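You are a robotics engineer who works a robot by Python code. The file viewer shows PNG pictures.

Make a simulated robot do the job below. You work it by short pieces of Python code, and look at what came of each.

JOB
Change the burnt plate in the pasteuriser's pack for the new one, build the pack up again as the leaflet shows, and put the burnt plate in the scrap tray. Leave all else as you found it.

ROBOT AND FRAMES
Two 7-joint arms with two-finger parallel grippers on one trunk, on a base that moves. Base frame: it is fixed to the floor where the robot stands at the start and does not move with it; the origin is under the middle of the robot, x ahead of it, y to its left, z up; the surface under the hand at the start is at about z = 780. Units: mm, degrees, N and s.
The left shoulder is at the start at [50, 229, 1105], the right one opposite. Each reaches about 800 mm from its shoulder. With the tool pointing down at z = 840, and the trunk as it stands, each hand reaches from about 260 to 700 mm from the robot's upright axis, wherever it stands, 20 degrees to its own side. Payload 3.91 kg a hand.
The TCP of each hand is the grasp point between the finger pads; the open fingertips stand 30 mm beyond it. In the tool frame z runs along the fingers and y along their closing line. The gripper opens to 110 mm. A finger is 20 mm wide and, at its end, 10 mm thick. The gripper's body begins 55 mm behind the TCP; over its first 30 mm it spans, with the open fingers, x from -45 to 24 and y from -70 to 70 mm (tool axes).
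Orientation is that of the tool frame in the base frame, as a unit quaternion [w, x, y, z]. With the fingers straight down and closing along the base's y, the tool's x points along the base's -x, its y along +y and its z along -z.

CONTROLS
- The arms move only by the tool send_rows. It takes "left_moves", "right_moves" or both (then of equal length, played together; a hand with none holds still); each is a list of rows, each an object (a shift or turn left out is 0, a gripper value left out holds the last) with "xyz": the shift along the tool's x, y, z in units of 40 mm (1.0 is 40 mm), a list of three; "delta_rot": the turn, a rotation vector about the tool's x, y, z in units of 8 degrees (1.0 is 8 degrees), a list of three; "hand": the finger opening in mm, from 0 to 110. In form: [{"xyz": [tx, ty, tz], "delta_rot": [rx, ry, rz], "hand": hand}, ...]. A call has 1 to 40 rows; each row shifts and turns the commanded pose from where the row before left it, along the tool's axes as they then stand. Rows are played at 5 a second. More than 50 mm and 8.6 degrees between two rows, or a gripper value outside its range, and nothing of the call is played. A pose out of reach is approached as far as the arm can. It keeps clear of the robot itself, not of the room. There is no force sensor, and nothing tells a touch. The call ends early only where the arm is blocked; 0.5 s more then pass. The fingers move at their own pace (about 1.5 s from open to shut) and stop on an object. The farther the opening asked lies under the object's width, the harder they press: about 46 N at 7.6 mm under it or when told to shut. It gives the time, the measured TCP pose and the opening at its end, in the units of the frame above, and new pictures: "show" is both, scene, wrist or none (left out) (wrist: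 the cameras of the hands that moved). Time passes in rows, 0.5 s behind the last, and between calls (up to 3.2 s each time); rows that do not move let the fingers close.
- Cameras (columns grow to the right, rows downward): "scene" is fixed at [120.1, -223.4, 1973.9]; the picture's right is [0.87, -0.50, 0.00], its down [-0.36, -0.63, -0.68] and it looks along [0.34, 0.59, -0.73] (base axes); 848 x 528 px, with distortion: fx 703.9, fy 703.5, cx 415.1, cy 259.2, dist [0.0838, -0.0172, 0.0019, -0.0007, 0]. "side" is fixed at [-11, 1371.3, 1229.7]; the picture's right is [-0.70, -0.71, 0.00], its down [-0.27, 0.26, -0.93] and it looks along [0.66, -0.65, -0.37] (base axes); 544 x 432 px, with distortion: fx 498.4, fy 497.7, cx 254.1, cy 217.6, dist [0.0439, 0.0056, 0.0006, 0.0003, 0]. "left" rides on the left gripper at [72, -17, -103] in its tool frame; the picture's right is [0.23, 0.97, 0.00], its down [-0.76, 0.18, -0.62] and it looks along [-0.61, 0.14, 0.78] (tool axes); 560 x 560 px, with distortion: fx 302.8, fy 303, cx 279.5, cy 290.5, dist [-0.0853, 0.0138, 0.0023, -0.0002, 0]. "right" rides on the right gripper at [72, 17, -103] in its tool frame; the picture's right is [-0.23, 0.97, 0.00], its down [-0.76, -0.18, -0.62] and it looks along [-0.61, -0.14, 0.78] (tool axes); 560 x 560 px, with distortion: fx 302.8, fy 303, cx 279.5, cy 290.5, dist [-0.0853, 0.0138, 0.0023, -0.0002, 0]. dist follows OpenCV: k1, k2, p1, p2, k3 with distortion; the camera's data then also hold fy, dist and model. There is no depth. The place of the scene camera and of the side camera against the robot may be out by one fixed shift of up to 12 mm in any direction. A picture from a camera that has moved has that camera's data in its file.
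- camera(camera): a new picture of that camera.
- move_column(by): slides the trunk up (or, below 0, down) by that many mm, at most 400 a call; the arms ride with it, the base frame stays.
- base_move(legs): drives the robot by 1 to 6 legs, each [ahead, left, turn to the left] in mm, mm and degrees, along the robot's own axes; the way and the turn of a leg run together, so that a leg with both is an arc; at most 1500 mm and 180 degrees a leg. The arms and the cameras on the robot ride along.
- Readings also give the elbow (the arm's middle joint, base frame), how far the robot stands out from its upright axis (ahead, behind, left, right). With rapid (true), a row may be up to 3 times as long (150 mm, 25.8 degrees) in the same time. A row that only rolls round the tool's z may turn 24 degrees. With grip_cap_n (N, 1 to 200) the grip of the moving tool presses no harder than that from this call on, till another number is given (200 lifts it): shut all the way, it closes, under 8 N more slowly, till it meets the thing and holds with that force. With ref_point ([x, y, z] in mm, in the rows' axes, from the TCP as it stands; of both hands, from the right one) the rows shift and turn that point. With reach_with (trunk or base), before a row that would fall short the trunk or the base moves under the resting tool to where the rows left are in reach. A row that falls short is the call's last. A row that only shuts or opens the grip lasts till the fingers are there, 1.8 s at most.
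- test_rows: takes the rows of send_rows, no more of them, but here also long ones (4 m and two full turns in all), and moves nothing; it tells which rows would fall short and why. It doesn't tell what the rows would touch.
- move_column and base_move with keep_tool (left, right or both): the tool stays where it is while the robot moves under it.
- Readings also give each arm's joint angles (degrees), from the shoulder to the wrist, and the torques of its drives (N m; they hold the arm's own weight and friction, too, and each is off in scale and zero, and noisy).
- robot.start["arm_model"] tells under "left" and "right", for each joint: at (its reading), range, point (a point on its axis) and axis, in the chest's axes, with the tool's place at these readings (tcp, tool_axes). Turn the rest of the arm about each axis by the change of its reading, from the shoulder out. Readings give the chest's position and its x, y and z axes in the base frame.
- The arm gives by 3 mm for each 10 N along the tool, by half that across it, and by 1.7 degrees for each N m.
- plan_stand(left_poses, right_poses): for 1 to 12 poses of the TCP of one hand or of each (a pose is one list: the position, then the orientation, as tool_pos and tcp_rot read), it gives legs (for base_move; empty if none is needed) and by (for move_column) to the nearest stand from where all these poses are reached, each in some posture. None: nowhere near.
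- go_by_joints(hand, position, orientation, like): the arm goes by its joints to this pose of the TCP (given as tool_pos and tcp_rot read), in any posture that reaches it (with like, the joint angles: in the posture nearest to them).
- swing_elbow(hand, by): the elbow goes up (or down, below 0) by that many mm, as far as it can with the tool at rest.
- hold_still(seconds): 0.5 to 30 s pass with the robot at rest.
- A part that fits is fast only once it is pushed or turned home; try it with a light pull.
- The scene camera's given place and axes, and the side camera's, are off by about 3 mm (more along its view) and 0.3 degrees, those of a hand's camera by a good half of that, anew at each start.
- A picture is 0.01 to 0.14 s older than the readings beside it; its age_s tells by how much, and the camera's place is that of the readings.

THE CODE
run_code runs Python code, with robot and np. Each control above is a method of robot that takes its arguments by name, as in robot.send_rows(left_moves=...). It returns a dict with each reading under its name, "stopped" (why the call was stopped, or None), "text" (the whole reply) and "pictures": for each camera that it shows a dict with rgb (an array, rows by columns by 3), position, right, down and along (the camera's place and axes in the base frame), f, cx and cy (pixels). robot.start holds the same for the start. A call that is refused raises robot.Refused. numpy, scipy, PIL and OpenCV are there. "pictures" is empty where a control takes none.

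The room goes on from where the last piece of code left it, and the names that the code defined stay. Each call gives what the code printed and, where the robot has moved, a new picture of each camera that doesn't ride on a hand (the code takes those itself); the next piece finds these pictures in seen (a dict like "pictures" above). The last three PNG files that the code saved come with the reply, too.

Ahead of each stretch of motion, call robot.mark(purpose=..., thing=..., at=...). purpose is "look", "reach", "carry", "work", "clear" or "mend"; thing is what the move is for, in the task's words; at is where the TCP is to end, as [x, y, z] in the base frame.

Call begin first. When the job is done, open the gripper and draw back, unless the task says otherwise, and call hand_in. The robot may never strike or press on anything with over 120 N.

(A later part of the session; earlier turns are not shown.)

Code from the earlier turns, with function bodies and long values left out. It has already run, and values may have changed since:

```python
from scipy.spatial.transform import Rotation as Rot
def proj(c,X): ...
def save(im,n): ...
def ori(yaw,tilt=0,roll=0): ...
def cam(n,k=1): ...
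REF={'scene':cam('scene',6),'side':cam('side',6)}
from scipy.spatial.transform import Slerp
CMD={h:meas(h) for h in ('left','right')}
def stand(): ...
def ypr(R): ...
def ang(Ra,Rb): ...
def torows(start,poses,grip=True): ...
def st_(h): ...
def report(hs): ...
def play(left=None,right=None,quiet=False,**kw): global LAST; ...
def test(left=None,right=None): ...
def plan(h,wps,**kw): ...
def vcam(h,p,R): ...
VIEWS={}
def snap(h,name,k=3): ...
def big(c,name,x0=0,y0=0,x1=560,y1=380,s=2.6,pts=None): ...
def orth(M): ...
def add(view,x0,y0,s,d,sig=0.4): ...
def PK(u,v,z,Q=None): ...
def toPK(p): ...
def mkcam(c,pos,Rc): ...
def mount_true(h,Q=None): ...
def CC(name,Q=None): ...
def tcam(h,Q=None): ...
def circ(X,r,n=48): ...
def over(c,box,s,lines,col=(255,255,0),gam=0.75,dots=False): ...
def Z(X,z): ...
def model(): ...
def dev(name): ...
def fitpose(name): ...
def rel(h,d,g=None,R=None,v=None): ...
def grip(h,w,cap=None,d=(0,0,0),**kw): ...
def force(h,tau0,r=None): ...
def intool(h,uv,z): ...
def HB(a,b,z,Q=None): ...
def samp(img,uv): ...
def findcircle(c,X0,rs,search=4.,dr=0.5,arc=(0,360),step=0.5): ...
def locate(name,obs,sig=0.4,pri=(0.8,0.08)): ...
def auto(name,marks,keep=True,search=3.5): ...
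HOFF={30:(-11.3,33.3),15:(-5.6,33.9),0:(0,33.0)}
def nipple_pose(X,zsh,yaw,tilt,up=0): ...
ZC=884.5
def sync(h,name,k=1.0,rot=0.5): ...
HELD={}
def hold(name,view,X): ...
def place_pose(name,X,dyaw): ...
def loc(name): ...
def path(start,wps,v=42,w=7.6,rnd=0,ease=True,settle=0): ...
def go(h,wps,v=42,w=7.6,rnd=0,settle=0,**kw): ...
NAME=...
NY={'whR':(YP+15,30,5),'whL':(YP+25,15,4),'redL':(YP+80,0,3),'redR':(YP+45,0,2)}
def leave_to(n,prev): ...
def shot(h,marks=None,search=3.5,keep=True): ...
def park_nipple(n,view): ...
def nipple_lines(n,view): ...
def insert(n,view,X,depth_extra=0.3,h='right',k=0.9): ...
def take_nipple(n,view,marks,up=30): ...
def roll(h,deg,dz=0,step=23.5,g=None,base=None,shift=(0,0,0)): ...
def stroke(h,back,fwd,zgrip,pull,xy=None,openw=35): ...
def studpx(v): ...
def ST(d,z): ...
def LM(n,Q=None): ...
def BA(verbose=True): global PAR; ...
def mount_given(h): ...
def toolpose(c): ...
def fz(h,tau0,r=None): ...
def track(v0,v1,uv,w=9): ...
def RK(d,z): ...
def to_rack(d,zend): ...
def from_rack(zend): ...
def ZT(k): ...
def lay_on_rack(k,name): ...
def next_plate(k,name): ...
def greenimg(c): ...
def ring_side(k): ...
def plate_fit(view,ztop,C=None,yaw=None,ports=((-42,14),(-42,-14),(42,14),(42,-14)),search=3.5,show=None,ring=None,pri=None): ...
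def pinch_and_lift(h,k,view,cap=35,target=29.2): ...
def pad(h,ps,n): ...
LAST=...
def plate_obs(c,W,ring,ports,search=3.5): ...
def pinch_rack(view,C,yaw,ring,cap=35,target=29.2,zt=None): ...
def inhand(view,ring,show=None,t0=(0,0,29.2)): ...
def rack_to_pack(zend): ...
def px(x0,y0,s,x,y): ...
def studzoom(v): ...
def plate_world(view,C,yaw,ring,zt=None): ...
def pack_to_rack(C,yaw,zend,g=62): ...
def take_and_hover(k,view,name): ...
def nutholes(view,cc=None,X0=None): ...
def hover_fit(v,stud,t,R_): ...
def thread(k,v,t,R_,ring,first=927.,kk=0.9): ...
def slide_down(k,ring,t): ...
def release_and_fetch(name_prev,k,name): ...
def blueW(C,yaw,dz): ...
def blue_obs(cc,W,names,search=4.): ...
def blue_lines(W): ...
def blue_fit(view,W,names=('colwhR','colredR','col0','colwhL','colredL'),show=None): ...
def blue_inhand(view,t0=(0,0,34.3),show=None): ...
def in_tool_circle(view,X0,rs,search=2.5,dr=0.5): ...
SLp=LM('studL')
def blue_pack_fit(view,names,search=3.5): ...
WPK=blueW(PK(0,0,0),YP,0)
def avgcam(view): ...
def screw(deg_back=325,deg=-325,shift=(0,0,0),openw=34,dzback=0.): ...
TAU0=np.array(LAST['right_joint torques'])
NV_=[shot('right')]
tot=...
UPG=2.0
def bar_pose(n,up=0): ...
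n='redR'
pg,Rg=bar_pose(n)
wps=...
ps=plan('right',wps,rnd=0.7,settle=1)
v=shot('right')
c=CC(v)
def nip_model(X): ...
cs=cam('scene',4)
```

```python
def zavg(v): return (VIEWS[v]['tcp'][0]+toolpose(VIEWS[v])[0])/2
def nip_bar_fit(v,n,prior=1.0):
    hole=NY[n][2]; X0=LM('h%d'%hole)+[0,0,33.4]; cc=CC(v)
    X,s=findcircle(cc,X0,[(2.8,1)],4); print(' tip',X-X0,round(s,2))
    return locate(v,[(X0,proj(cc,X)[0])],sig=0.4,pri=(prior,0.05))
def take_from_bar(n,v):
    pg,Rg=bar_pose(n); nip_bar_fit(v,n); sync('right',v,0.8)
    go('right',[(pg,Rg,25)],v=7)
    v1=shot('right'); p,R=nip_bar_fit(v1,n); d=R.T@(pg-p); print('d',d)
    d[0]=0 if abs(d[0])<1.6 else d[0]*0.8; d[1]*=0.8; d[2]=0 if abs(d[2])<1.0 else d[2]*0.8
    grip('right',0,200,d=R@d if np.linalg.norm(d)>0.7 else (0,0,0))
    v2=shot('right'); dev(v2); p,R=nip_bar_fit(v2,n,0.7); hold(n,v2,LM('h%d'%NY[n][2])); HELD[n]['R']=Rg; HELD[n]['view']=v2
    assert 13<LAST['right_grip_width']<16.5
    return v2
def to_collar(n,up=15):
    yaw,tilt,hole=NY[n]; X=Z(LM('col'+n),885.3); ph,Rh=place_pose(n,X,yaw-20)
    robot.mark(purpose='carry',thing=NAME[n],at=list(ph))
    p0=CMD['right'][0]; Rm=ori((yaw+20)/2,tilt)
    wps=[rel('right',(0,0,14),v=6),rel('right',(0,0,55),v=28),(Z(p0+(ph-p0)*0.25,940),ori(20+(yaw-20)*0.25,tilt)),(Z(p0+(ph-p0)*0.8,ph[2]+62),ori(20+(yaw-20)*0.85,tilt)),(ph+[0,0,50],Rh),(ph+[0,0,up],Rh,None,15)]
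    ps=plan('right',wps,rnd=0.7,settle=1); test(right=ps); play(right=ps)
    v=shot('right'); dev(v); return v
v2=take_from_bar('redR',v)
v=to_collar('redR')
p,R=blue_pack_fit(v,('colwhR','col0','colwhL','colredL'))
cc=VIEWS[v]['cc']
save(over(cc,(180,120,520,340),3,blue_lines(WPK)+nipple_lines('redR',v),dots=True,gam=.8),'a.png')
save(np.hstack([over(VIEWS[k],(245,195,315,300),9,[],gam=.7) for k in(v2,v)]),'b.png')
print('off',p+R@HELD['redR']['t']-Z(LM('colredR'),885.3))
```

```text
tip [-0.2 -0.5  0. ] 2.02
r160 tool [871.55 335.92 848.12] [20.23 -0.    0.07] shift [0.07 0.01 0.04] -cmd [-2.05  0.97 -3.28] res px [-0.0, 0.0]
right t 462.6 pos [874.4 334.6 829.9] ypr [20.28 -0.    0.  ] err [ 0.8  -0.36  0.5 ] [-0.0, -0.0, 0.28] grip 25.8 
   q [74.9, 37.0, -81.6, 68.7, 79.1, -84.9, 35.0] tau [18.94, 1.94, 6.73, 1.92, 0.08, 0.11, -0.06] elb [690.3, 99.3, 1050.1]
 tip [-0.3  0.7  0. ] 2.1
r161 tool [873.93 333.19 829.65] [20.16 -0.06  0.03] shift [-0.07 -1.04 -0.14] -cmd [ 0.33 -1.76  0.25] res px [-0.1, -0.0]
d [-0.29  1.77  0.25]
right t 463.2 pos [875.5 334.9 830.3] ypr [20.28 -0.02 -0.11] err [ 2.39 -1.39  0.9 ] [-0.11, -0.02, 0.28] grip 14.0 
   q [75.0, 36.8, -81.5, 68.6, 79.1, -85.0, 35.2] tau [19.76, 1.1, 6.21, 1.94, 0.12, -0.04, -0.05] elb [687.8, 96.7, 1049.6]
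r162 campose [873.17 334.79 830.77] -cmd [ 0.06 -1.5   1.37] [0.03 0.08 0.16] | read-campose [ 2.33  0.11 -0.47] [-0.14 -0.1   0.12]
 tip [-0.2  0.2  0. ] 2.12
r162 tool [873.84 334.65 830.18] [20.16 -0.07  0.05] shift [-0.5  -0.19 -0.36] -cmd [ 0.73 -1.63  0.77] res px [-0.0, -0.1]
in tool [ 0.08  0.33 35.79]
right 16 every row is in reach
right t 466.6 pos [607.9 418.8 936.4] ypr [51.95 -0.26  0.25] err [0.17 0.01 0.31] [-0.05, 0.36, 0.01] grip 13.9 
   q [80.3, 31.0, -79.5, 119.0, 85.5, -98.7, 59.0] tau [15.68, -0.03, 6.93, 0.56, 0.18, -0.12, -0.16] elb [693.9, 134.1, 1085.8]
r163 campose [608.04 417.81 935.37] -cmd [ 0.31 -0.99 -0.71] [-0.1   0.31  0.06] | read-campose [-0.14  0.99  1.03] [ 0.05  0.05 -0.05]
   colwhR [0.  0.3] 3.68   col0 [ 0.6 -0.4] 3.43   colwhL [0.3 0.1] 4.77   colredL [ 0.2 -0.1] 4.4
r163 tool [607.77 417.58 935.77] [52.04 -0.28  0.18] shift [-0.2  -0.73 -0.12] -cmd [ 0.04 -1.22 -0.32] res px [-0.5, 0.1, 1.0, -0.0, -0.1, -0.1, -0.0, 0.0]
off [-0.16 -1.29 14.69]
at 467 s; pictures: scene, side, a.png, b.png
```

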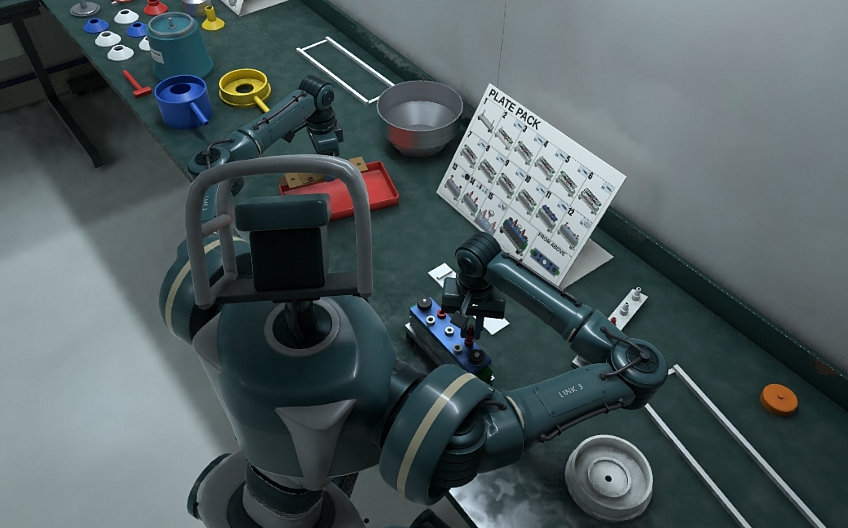

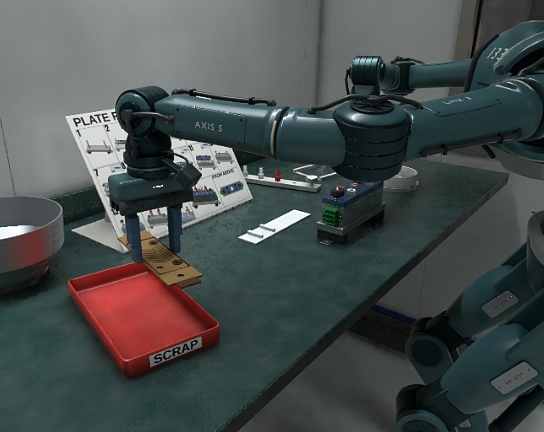

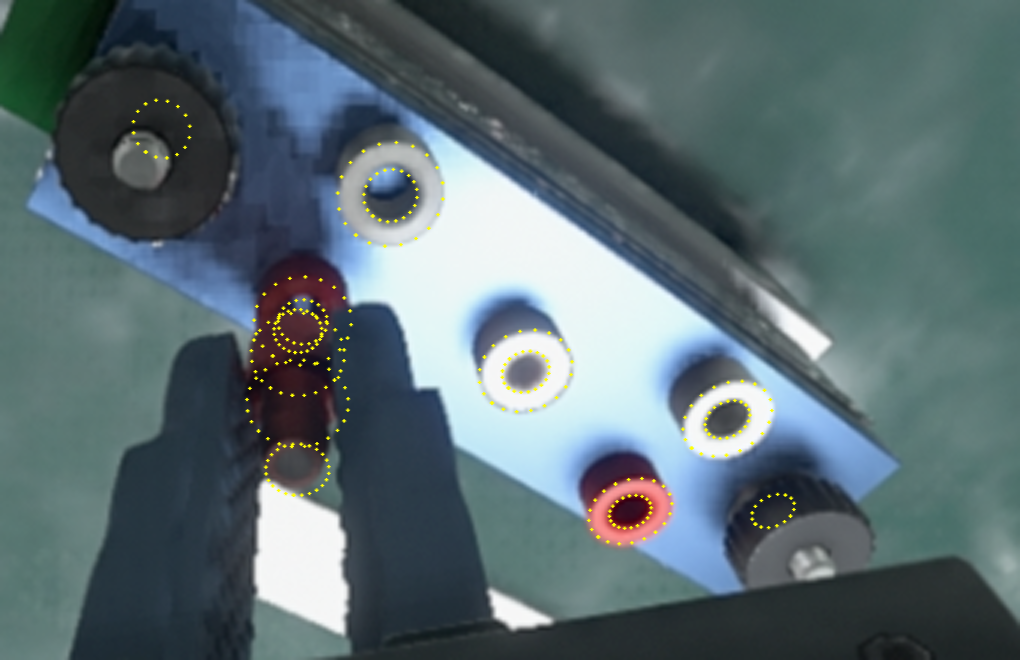

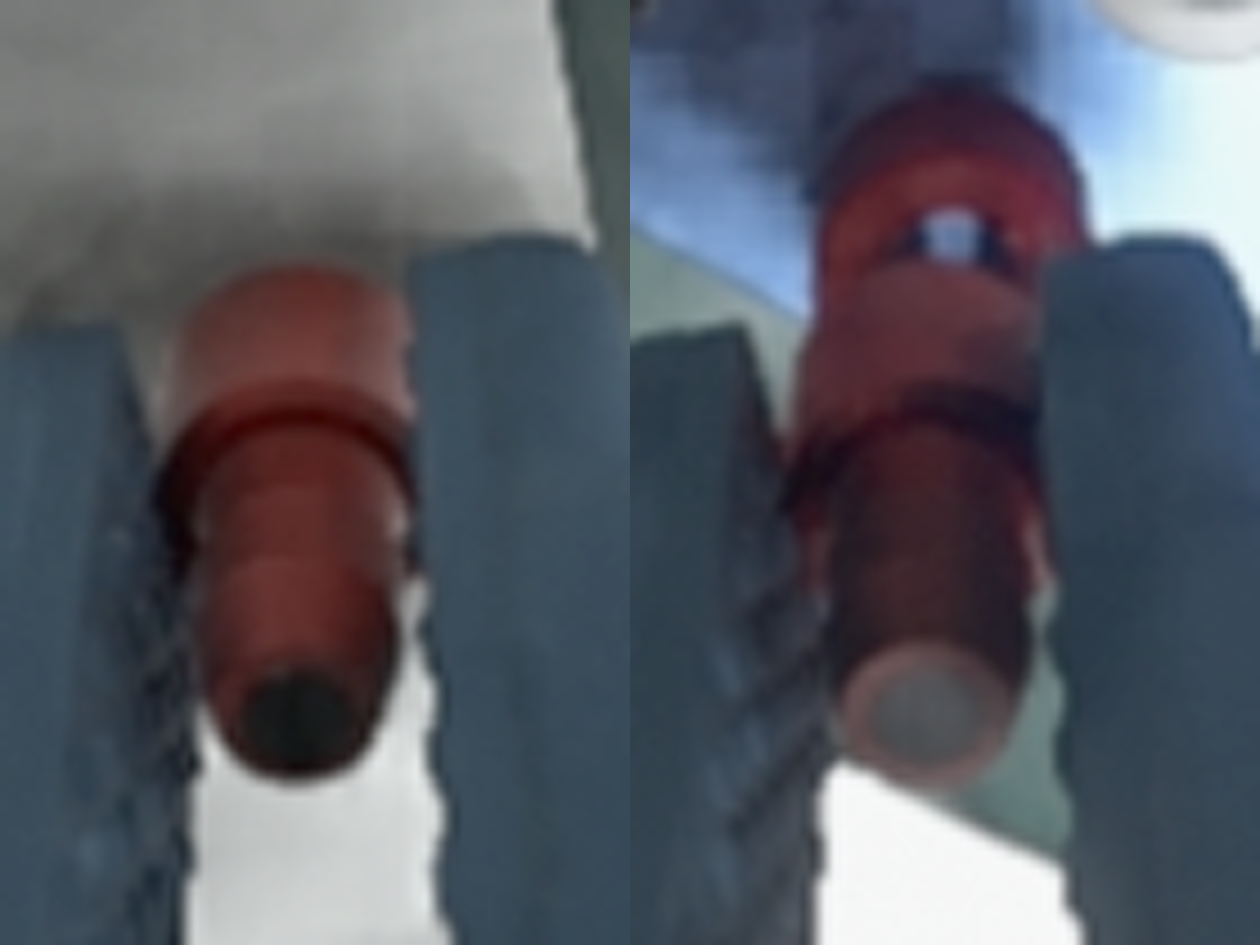

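```python
HELD['redR']['t'][1]=0.1
def nip_off(n,v,names):
    p,R=blue_pack_fit(v,names); p=p.copy(); e=p+R@HELD[n]['t']-Z(LM('col'+n),885.3); print('off',e,' in tool',R.T@Z(e,0)); return e
def nip_zoom(n,v):
    cc=VIEWS[v]['cc']; X=Z(LM('col'+n),885.3); p,R=VIEWS[v]['fit']; S=p+R@HELD[n]['t']
    a=proj(cc,S)[0]; box=(a[0]-35,a[1]-45,a[0]+35,a[1]+55)
    return np.hstack([over(cc,box,9,[],gam=.7),over(cc,box,9,[circ(X,9,24),circ(X,4.55,16),circ(S,8,20),circ(S+[0,0,33.4],2.8,10)],dots=True,gam=.7)])
NM=('colwhR','col0','colwhL','colredL')
e=nip_off('redR',v,NM)
go('right',[rel('right',(-0.85*e[0],-0.85*e[1],10.2-e[2]))],v=3)
v=shot('right'); dev(v); e=nip_off('redR',v,NM); save(nip_zoom('redR',v),'a.png')
```

```text
colwhR [0.  0.3] 3.68   col0 [ 0.6 -0.4] 3.43   colwhL [0.3 0.1] 4.77   colredL [ 0.2 -0.1] 4.4
r163 tool [607.77 417.58 935.77] [52.04 -0.28  0.18] shift [-0.2  -0.73 -0.12] -cmd [ 0.04 -1.22 -0.32] res px [-0.5, 0.1, 1.0, -0.0, -0.1, -0.1, -0.0, 0.0]
off [ 0.03 -1.43 14.68]  in tool [ 1.11 -0.9   0.  ]
right t 467.5 pos [608.2 419.6 930.7] ypr [51.95 -0.05  0.15] err [ 0.5  -0.41 -0.9 ] [0.05, 0.15, 0.01] grip 13.9 
   q [79.9, 30.7, -79.9, 118.8, 84.9, -98.4, 59.0] tau [14.43, 0.94, 7.08, 1.65, 0.19, 0.05, -0.11] elb [697.8, 137.1, 1078.8]
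r164 campose [607.4  421.02 931.67] -cmd [-0.31  1.01  0.06] [-0.03  0.18  0.04] | read-campose [ 0.8  -1.42 -0.97] [ 0.08 -0.03 -0.03]
   colwhR [-0.3  2. ] 4.03   col0 [0.2 1.4] 3.45   colwhL [-0.1  1.9] 4.87   colredL [-0.1  1.9] 4.46
r164 tool [607.56 419.25 931.6 ] [52.01 -0.14  0.12] shift [-0.24 -1.06  0.42] -cmd [-0.15 -0.76 -0.  ] res px [-0.5, -0.0, 0.9, 0.0, -0.0, -0.0, -0.1, -0.0]
off [-0.1   0.29 10.52]  in tool [-0.17  0.26  0.  ]
at 468 s; pictures: scene, side, a.png
```

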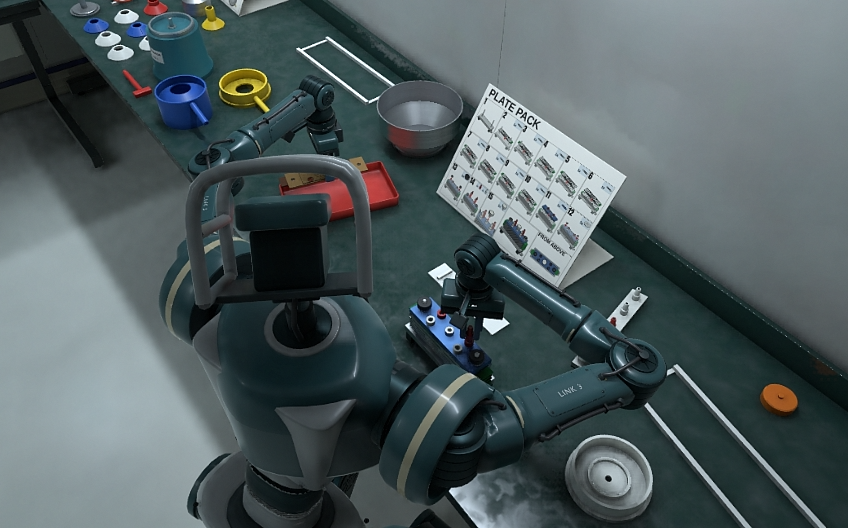

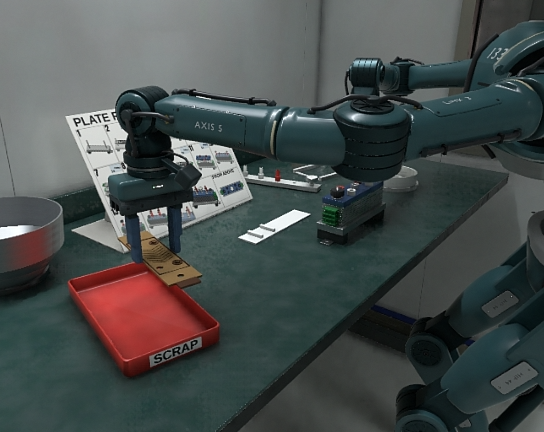

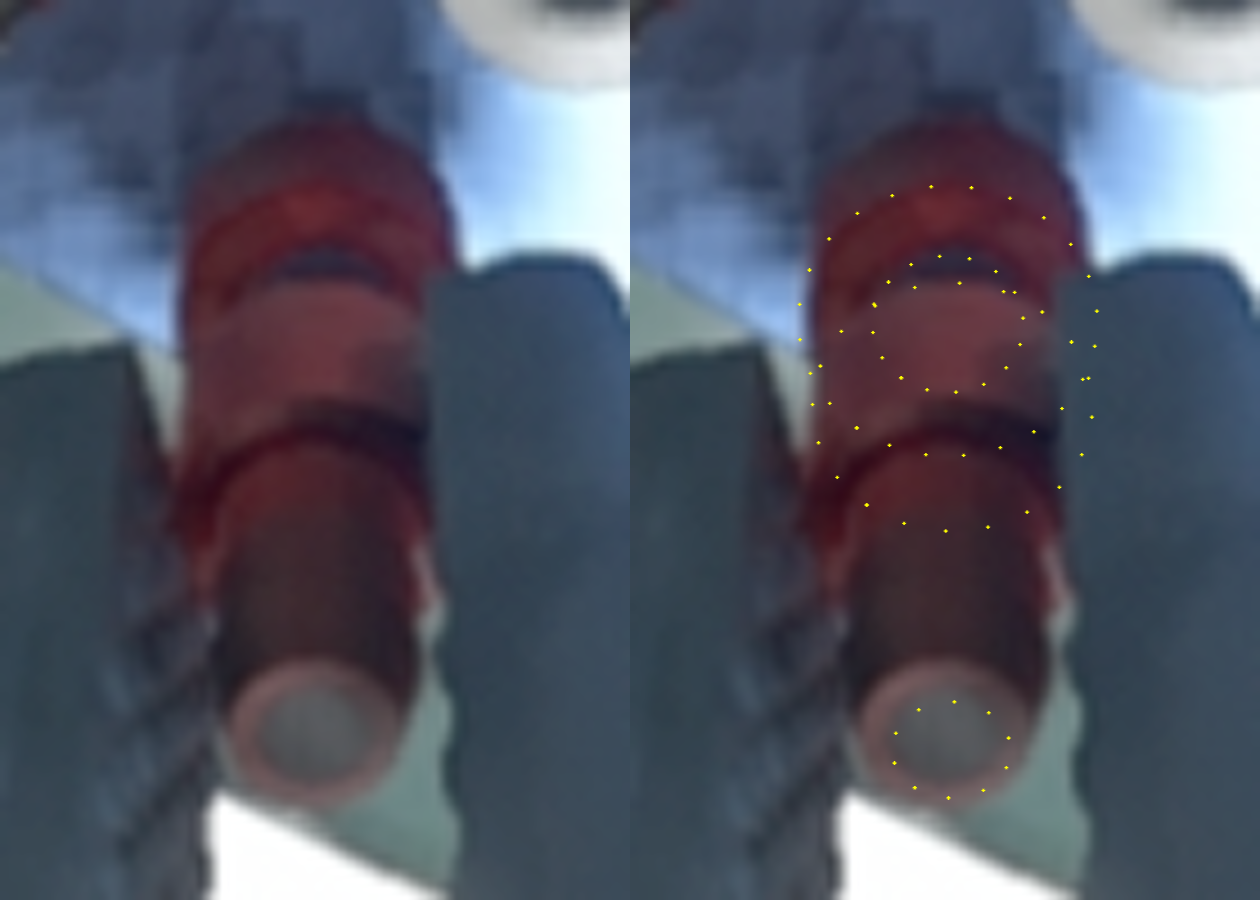

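```python
print('tip',intool('right',px(245,195,9,299,716),2.5))
e_=intool('right',px(245,195,9,305,259),35.8); print('front edge',e_, e_[:2]-8*np.array([72-0,17-0])/np.hypot(72,17))
# the same two measures on the free-standing nipple at the hover
zz=848.1-794.4
print('free tip',intool('right',px(245,190,10,317,662),zz-33.3)); e_=intool('right',px(245,190,10,320,230),zz); print('free edge',e_[:2]-8*np.array([72,17])/np.hypot(72,17))
c=dict(tcam('right')); c['rgb']=VIEWS[v2]['rgb']; S=np.array([0.4,0.1,35.8])
save(over(c,(245,195,315,300),9,[circ(S,8,20),circ(S-[0,0,16],8,20),circ(S-[0,0,33.3],2.6,12)],dots=True,gam=.7),'a.png')
```

```text
tip [1.03 0.19 2.5 ]
front edge [ 8.19  2.05 35.8 ] [0.4  0.22]
free tip [-0.73 -1.06 20.4 ]
free edge [-1.49 -1.35]
at 468 s; pictures: a.png
```

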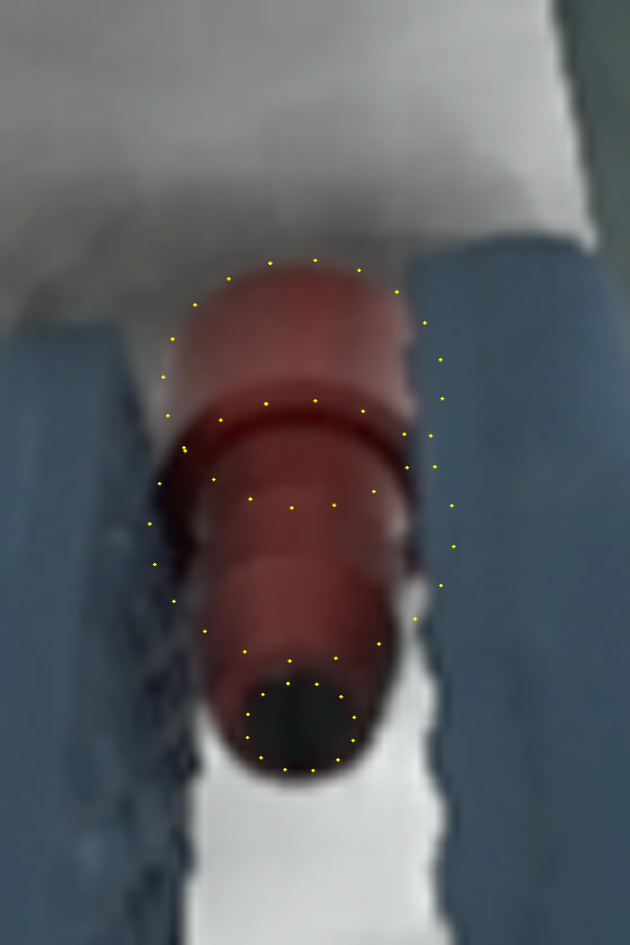

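```python
ims=[]
for vv_,n,names in(('r25','redR',('colwhR','col0','colwhL','colredL')),('r20','redL',('col0','colwhL','colwhR'))):
    p,R=blue_pack_fit(vv_,names); S=R.T@(Z(LM('col'+n),885.3)-p); print(n,'collar in tool',S)
    c=dict(tcam('right')); c['rgb']=VIEWS[vv_]['rgb']
    ims.append(over(c,(245,195,315,300),9,[circ(S,7.5,20),circ(S-[0,0,33.3],2.6,12)],dots=True,gam=.7))
save(np.hstack(ims),'a.png')
```

```text
colwhR [0. 0.] 4.32   col0 [-0.9  0.3] 3.01   colwhL [0. 0.] 4.9   colredL [0.1 0. ] 4.52
r25 tool [608.16 419.87 917.54] [52.27  0.06  0.01] shift [ 0.54 -0.01  0.36] -cmd [0.88 1.29 0.04] res px [0.2, -0.2, -1.5, 0.7, 0.1, -0.1, 0.2, -0.2]
redR collar in tool [ 1.23  0.01 32.24]
   col0 [-0.3  0.1] 4.57   colwhL [-0.1  0.2] 4.15   colwhR [-0.1  0. ] 4.63
r20 tool [597.21 501.63 919.09] [86.98  0.03  0.1 ] shift [-0.49  0.53 -0.49] -cmd [-0.09 -0.31  1.59] res px [-0.3, 0.1, 0.1, -0.1, 0.2, 0.0]
redL collar in tool [-0.73 -0.06 33.79]
at 468 s; pictures: a.png
```

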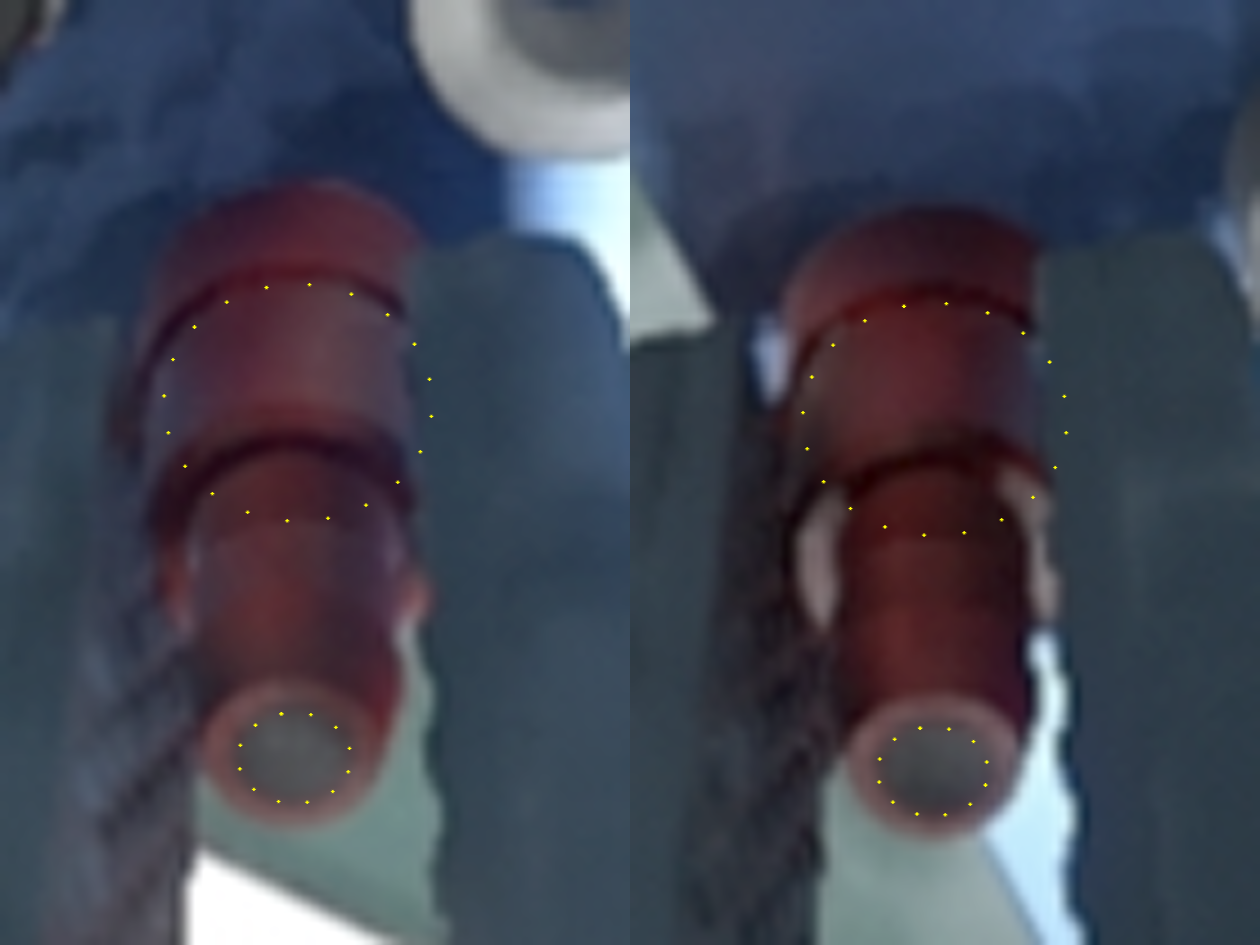

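```python
HELD['redR']['t']=np.array([0.77,0.1,35.8])
e=nip_off('redR',v,NM)
TAU0=np.array(LAST['right_joint torques'])
go('right',[rel('right',(-0.9*e[0],-0.9*e[1],-1.2),v=1.5),rel('right',(-0.9*e[0],-0.9*e[1],4.0-e[2]),v=2.5)])
print(force('right',TAU0))
v=shot('right'); dev(v); e=nip_off('redR',v,NM); save(nip_zoom('redR',v),'a.png')
```

```text
colwhR [-0.3  2. ] 4.03   col0 [0.2 1.4] 3.45   colwhL [-0.1  1.9] 4.87   colredL [-0.1  1.9] 4.46
r164 tool [607.56 419.25 931.6 ] [52.01 -0.14  0.12] shift [-0.24 -1.06  0.42] -cmd [-0.15 -0.76 -0.  ] res px [-0.5, -0.0, 0.9, 0.0, -0.0, -0.0, -0.1, -0.0]
off [-0.52 -0.25 10.51]  in tool [0.52 0.26 0.  ]
right t 468.5 pos [609.  420.3 928.8] ypr [51.95 -0.26  0.25] err [0.82 0.06 3.7 ] [-0.05, 0.36, 0.01] grip 13.9 
   q [79.4, 30.9, -80.2, 118.6, 84.4, -97.9, 58.6] tau [13.0, 1.54, 5.32, 1.03, -0.19, -0.24, -0.07] elb [697.9, 135.5, 1080.8]
[ 1.71 -0.29 -5.9 ]
r165 campose [609.52 420.05 927.88] -cmd [ 1.34 -0.19  2.78] [0.04 0.22 0.06] | read-campose [-0.52  0.25  0.92] [-0.08  0.14 -0.04]
   colwhR [1.6 0.9] 4.12   col0 [2.2 0.3] 3.49   colwhL [1.9 0.7] 4.89   colredL [1.8 0.5] 4.44
r165 tool [607.66 419.23 928.2 ] [52.05 -0.11  0.19] shift [-1.6  -0.94 -0.14] -cmd [-0.51 -1.    3.1 ] res px [-0.5, 0.1, 0.9, -0.1, -0.1, -0.1, 0.0, 0.1]
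off [-0.44 -0.23  7.11]  in tool [0.45 0.21 0.  ]
at 469 s; pictures: scene, side, a.png
```

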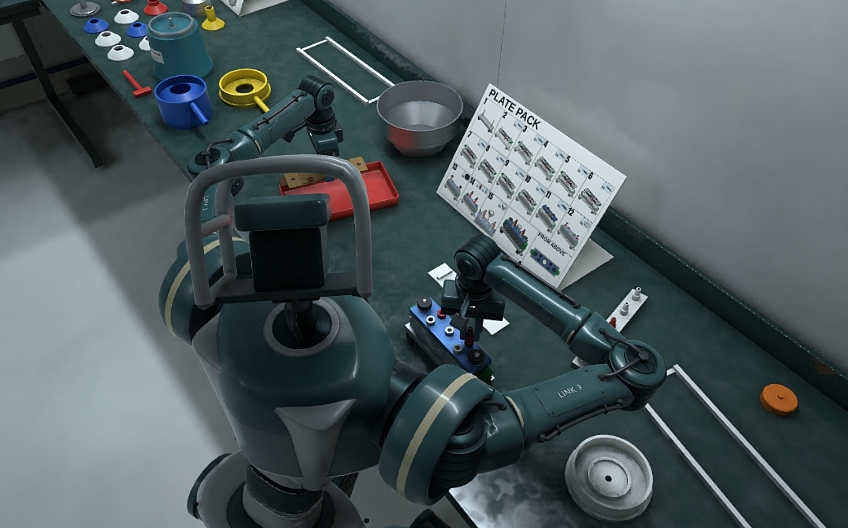

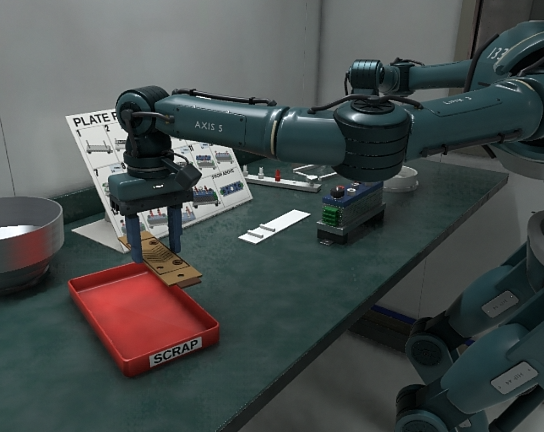

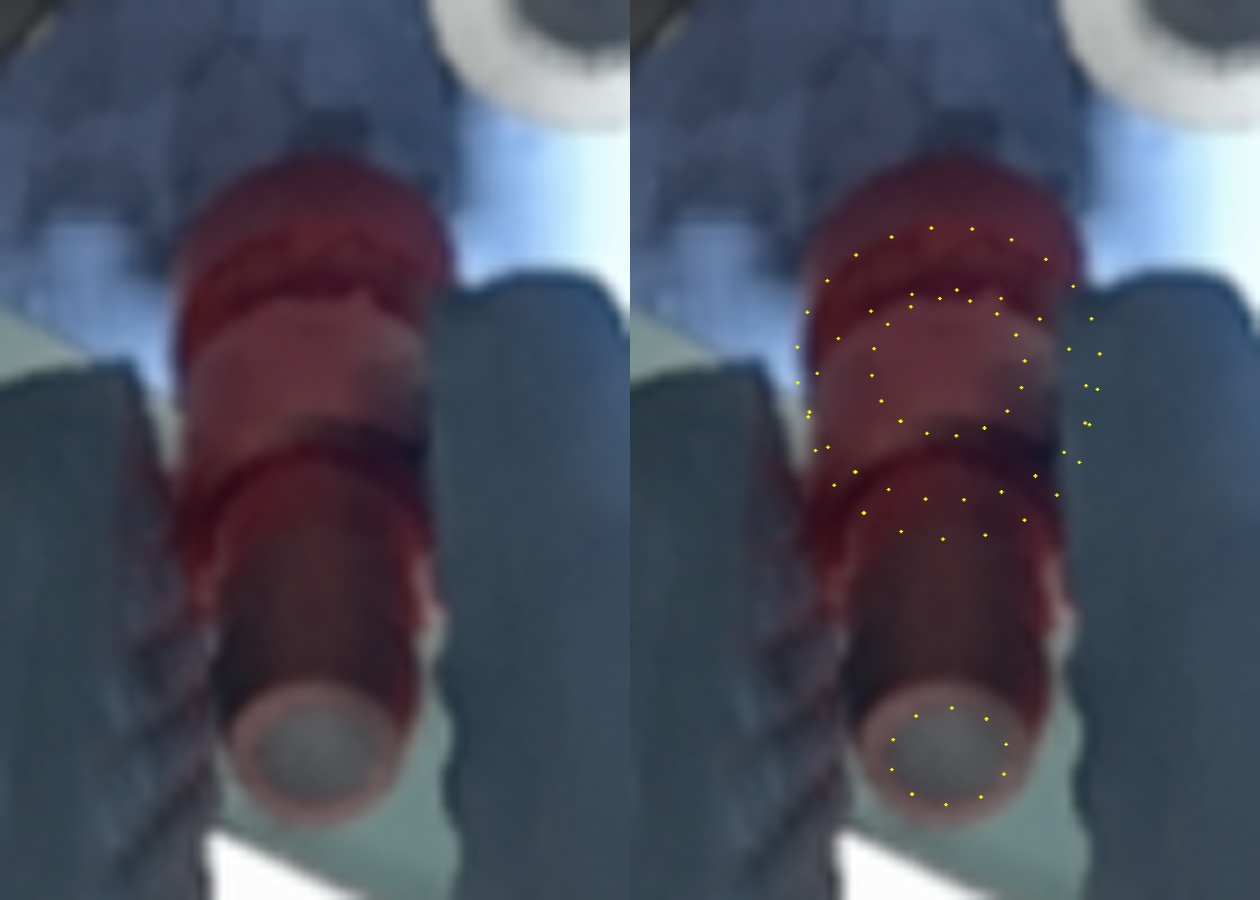

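```python
robot.mark(purpose='work',thing=NAME['redR'],at=list(Z(CMD['right'][0],921)))
go('right',[rel('right',(0.2,0.1,-3.0),v=2)])
print(force('right',TAU0))
v=shot('right'); dev(v); e=nip_off('redR',v,NM); save(nip_zoom('redR',v),'a.png')
```

```text
right t 469.5 pos [608.  420.1 926.5] ypr [51.85 -0.1   0.05] err [-0.38 -0.24  4.4 ] [-0.05, 0.1, -0.09] grip 13.9 
   q [79.3, 30.8, -80.4, 118.7, 84.0, -97.9, 58.8] tau [10.37, 0.7, 4.05, 0.93, -0.06, 0.23, -0.01] elb [697.8, 134.6, 1076.6]
[  0.18   2.48 -13.  ]
r166 campose [608.1  418.69 925.75] -cmd [-0.28 -1.65  3.65] [-0.05  0.18  0.05] | read-campose [-0.1   1.41  0.75] [-0.   -0.07 -0.14]
   colwhR [ 0.3 -0.6] 3.99   col0 [ 0.9 -1.3] 3.51   colwhL [ 0.5 -0.9] 4.98   colredL [ 0.3 -1.2] 4.47
r166 tool [607.53 419.23 926.35] [52.01 -0.14  0.11] shift [-0.52 -0.17  0.23] -cmd [-0.85 -1.11  4.25] res px [-0.4, 0.1, 1.1, -0.2, -0.2, -0.1, -0.0, 0.2]
off [-0.55 -0.28  5.25]  in tool [0.56 0.26 0.  ]
at 470 s; pictures: scene, side, a.png
```

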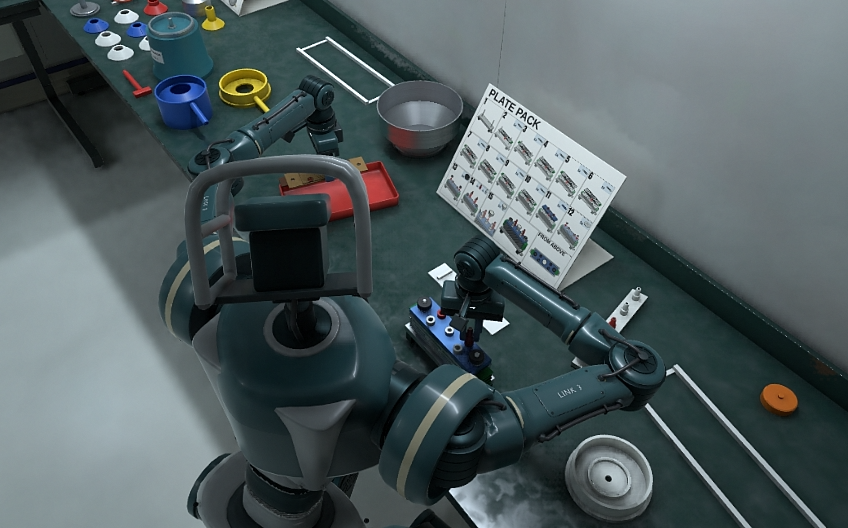

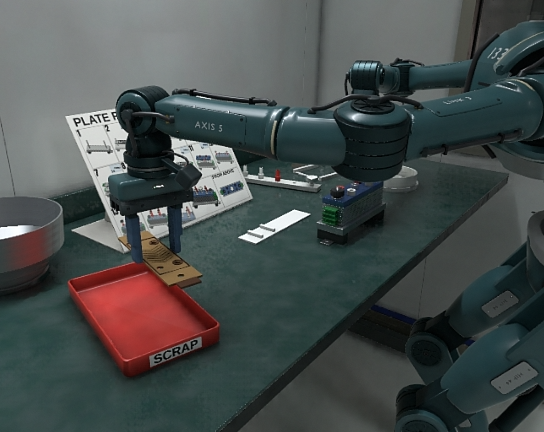

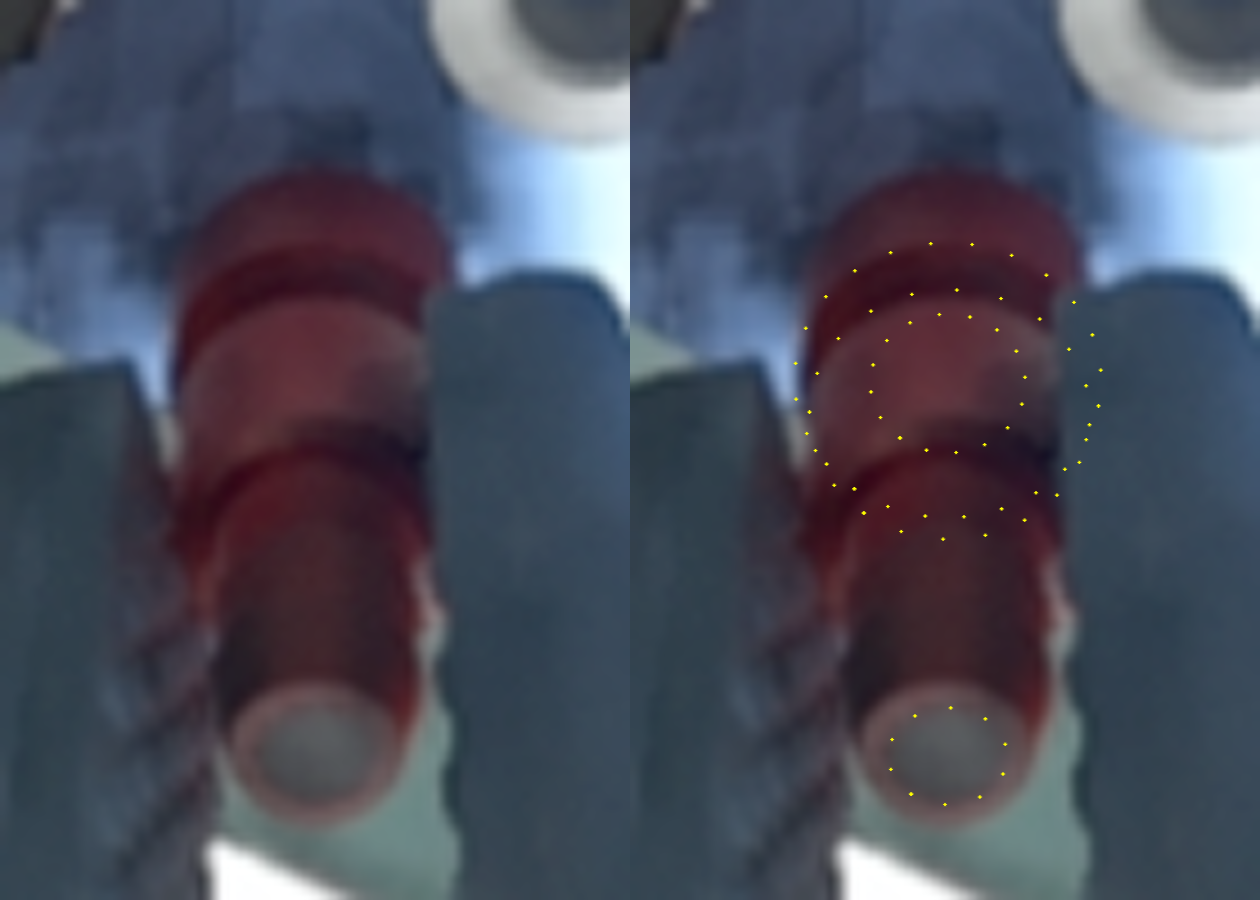

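```python
go('right',[rel('right',(0,0,-7.2),v=3)])
print(force('right',TAU0))
v=shot('right'); dev(v); e=nip_off('redR',v,NM); save(nip_zoom('redR',v),'a.png')
```

```text
right t 470.5 pos [606.4 419.8 920.6] ypr [51.95 -0.26 -0.  ] err [-1.98 -0.54  5.7 ] [-0.2, 0.16, 0.01] grip 13.9 
   q [78.7, 30.7, -80.8, 118.4, 83.4, -97.6, 58.4] tau [9.12, 1.03, 3.84, -0.45, -0.44, 0.38, -0.13] elb [693.3, 136.7, 1074.2]
[  2.9    5.14 -17.86]
r167 campose [607.77 420.93 920.88] -cmd [-0.61  0.6   5.98] [-0.09  0.12 -0.03] | read-campose [-1.37 -1.13 -0.28] [-0.11  0.04  0.04]
   colwhR [-0.2  1.6] 3.98   col0 [1.1 1.2] 2.96   colwhL [0.4 1.4] 4.84   colredL [0.3 1.2] 4.42
r167 tool [607.48 419.54 920.99] [51.99 -0.15  0.03] shift [ 0.4  -0.82  0.25] -cmd [-0.89 -0.79  6.09] res px [-1.0, 0.5, 1.3, -0.8, -0.0, -0.1, 0.0, 0.2]
off [-0.56  0.   -0.11]  in tool [0.34 0.44 0.  ]
at 471 s; pictures: scene, side, a.png
```

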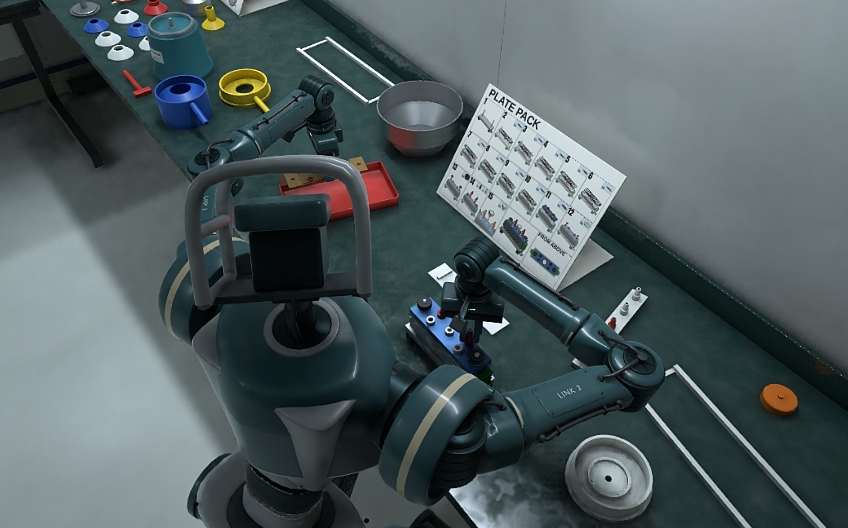

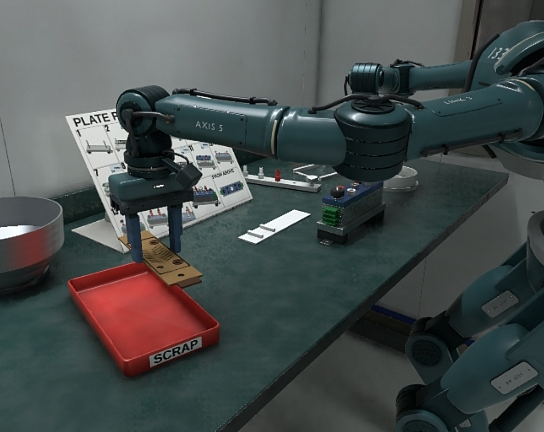

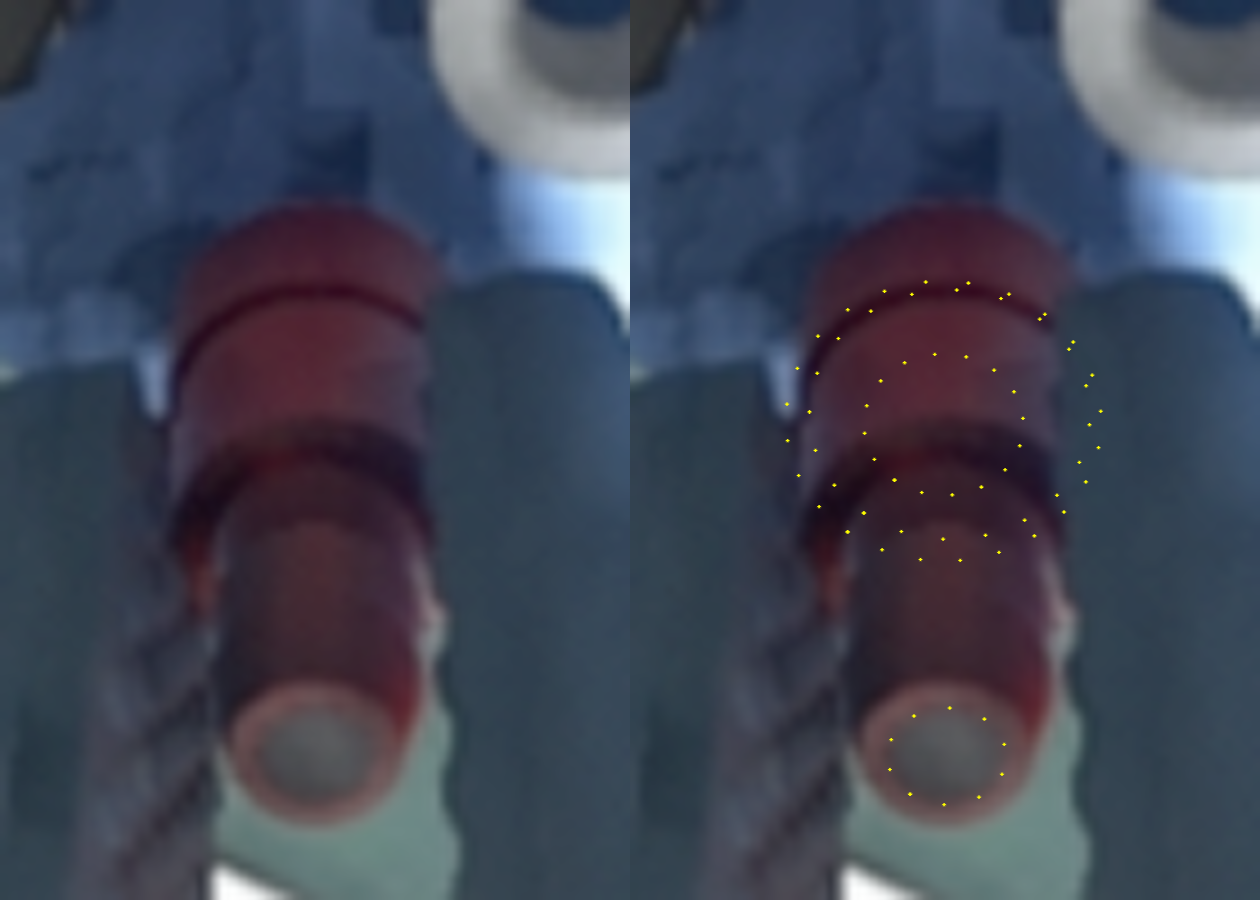

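```python
def leave_pack_to_bar(prev,pg,Rg,name,g=28,hover=22,unload=5.5):
    robot.mark(purpose='clear',thing=prev,at=list(Z(CMD['right'][0],965)))
    grip('right',25,d=(0,0,unload),quiet=True)
    robot.mark(purpose='reach',thing=name,at=list(pg))
    p0=CMD['right'][0]; R0=CMD['right'][1]; sl=Slerp([0,1],Rot.from_matrix([R0,Rg]))
    wps=[rel('right',(0,0,18),v=12),rel('right',(0,0,48),v=25),(Z(p0+(pg-p0)*0.3,p0[2]+45),sl(0.35).as_matrix(),g),(Z(p0+(pg-p0)*0.88,pg[2]+88),sl(0.92).as_matrix(),g),(pg+[0,0,55],Rg,g),(pg+[0,0,hover],Rg,g,18)]
    ps=plan('right',wps,rnd=0.7,settle=1); test(right=ps); play(right=ps)
    v=shot('right'); dev(v); return v
pg,Rg=bar_pose('redL')
v=leave_pack_to_bar(NAME['redR'],pg,Rg,NAME['redL'])
c=CC(v)
def nip_model(X): return [circ(X+[0,0,z],r,20) for z,r in[(0,7.6),(33.3,2.6)]]
save(over(c,(200,60,370,340),4,sum([nip_model(LM('h%d'%i)) for i in(3,4)],[])+[circ(LM('h2'),5.1,16)],dots=True,gam=.8),'a.png')
cs=cam('scene',4); save(np.hstack([over(cs,(400,290,505,395),7,[]),over(REF['scene'],(400,290,505,395),7,[])]),'c.png')
```

```text
right 16 every row is in reach
right t 474.7 pos [923.5 352.3 852.1] ypr [19.92 -0.25 -0.07] err [ 0.86 -0.56  0.7 ] [-0.15, 0.21, -0.08] grip 28.5 
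   q [79.4, 26.4, -80.7, 47.0, 80.2, -87.1, 24.2] tau [21.04, 0.78, 5.62, 2.16, 0.14, -0.02, 0.01] elb [695.0, 159.2, 1062.1]
r168 campose [924.11 352.86 852.78] -cmd [ 1.47 -0.    1.38] [-0.07  0.3  -0.04] | read-campose [-0.61 -0.56 -0.68] [-0.09 -0.09 -0.03]
at 475 s; pictures: scene, side, a.png, c.png
```

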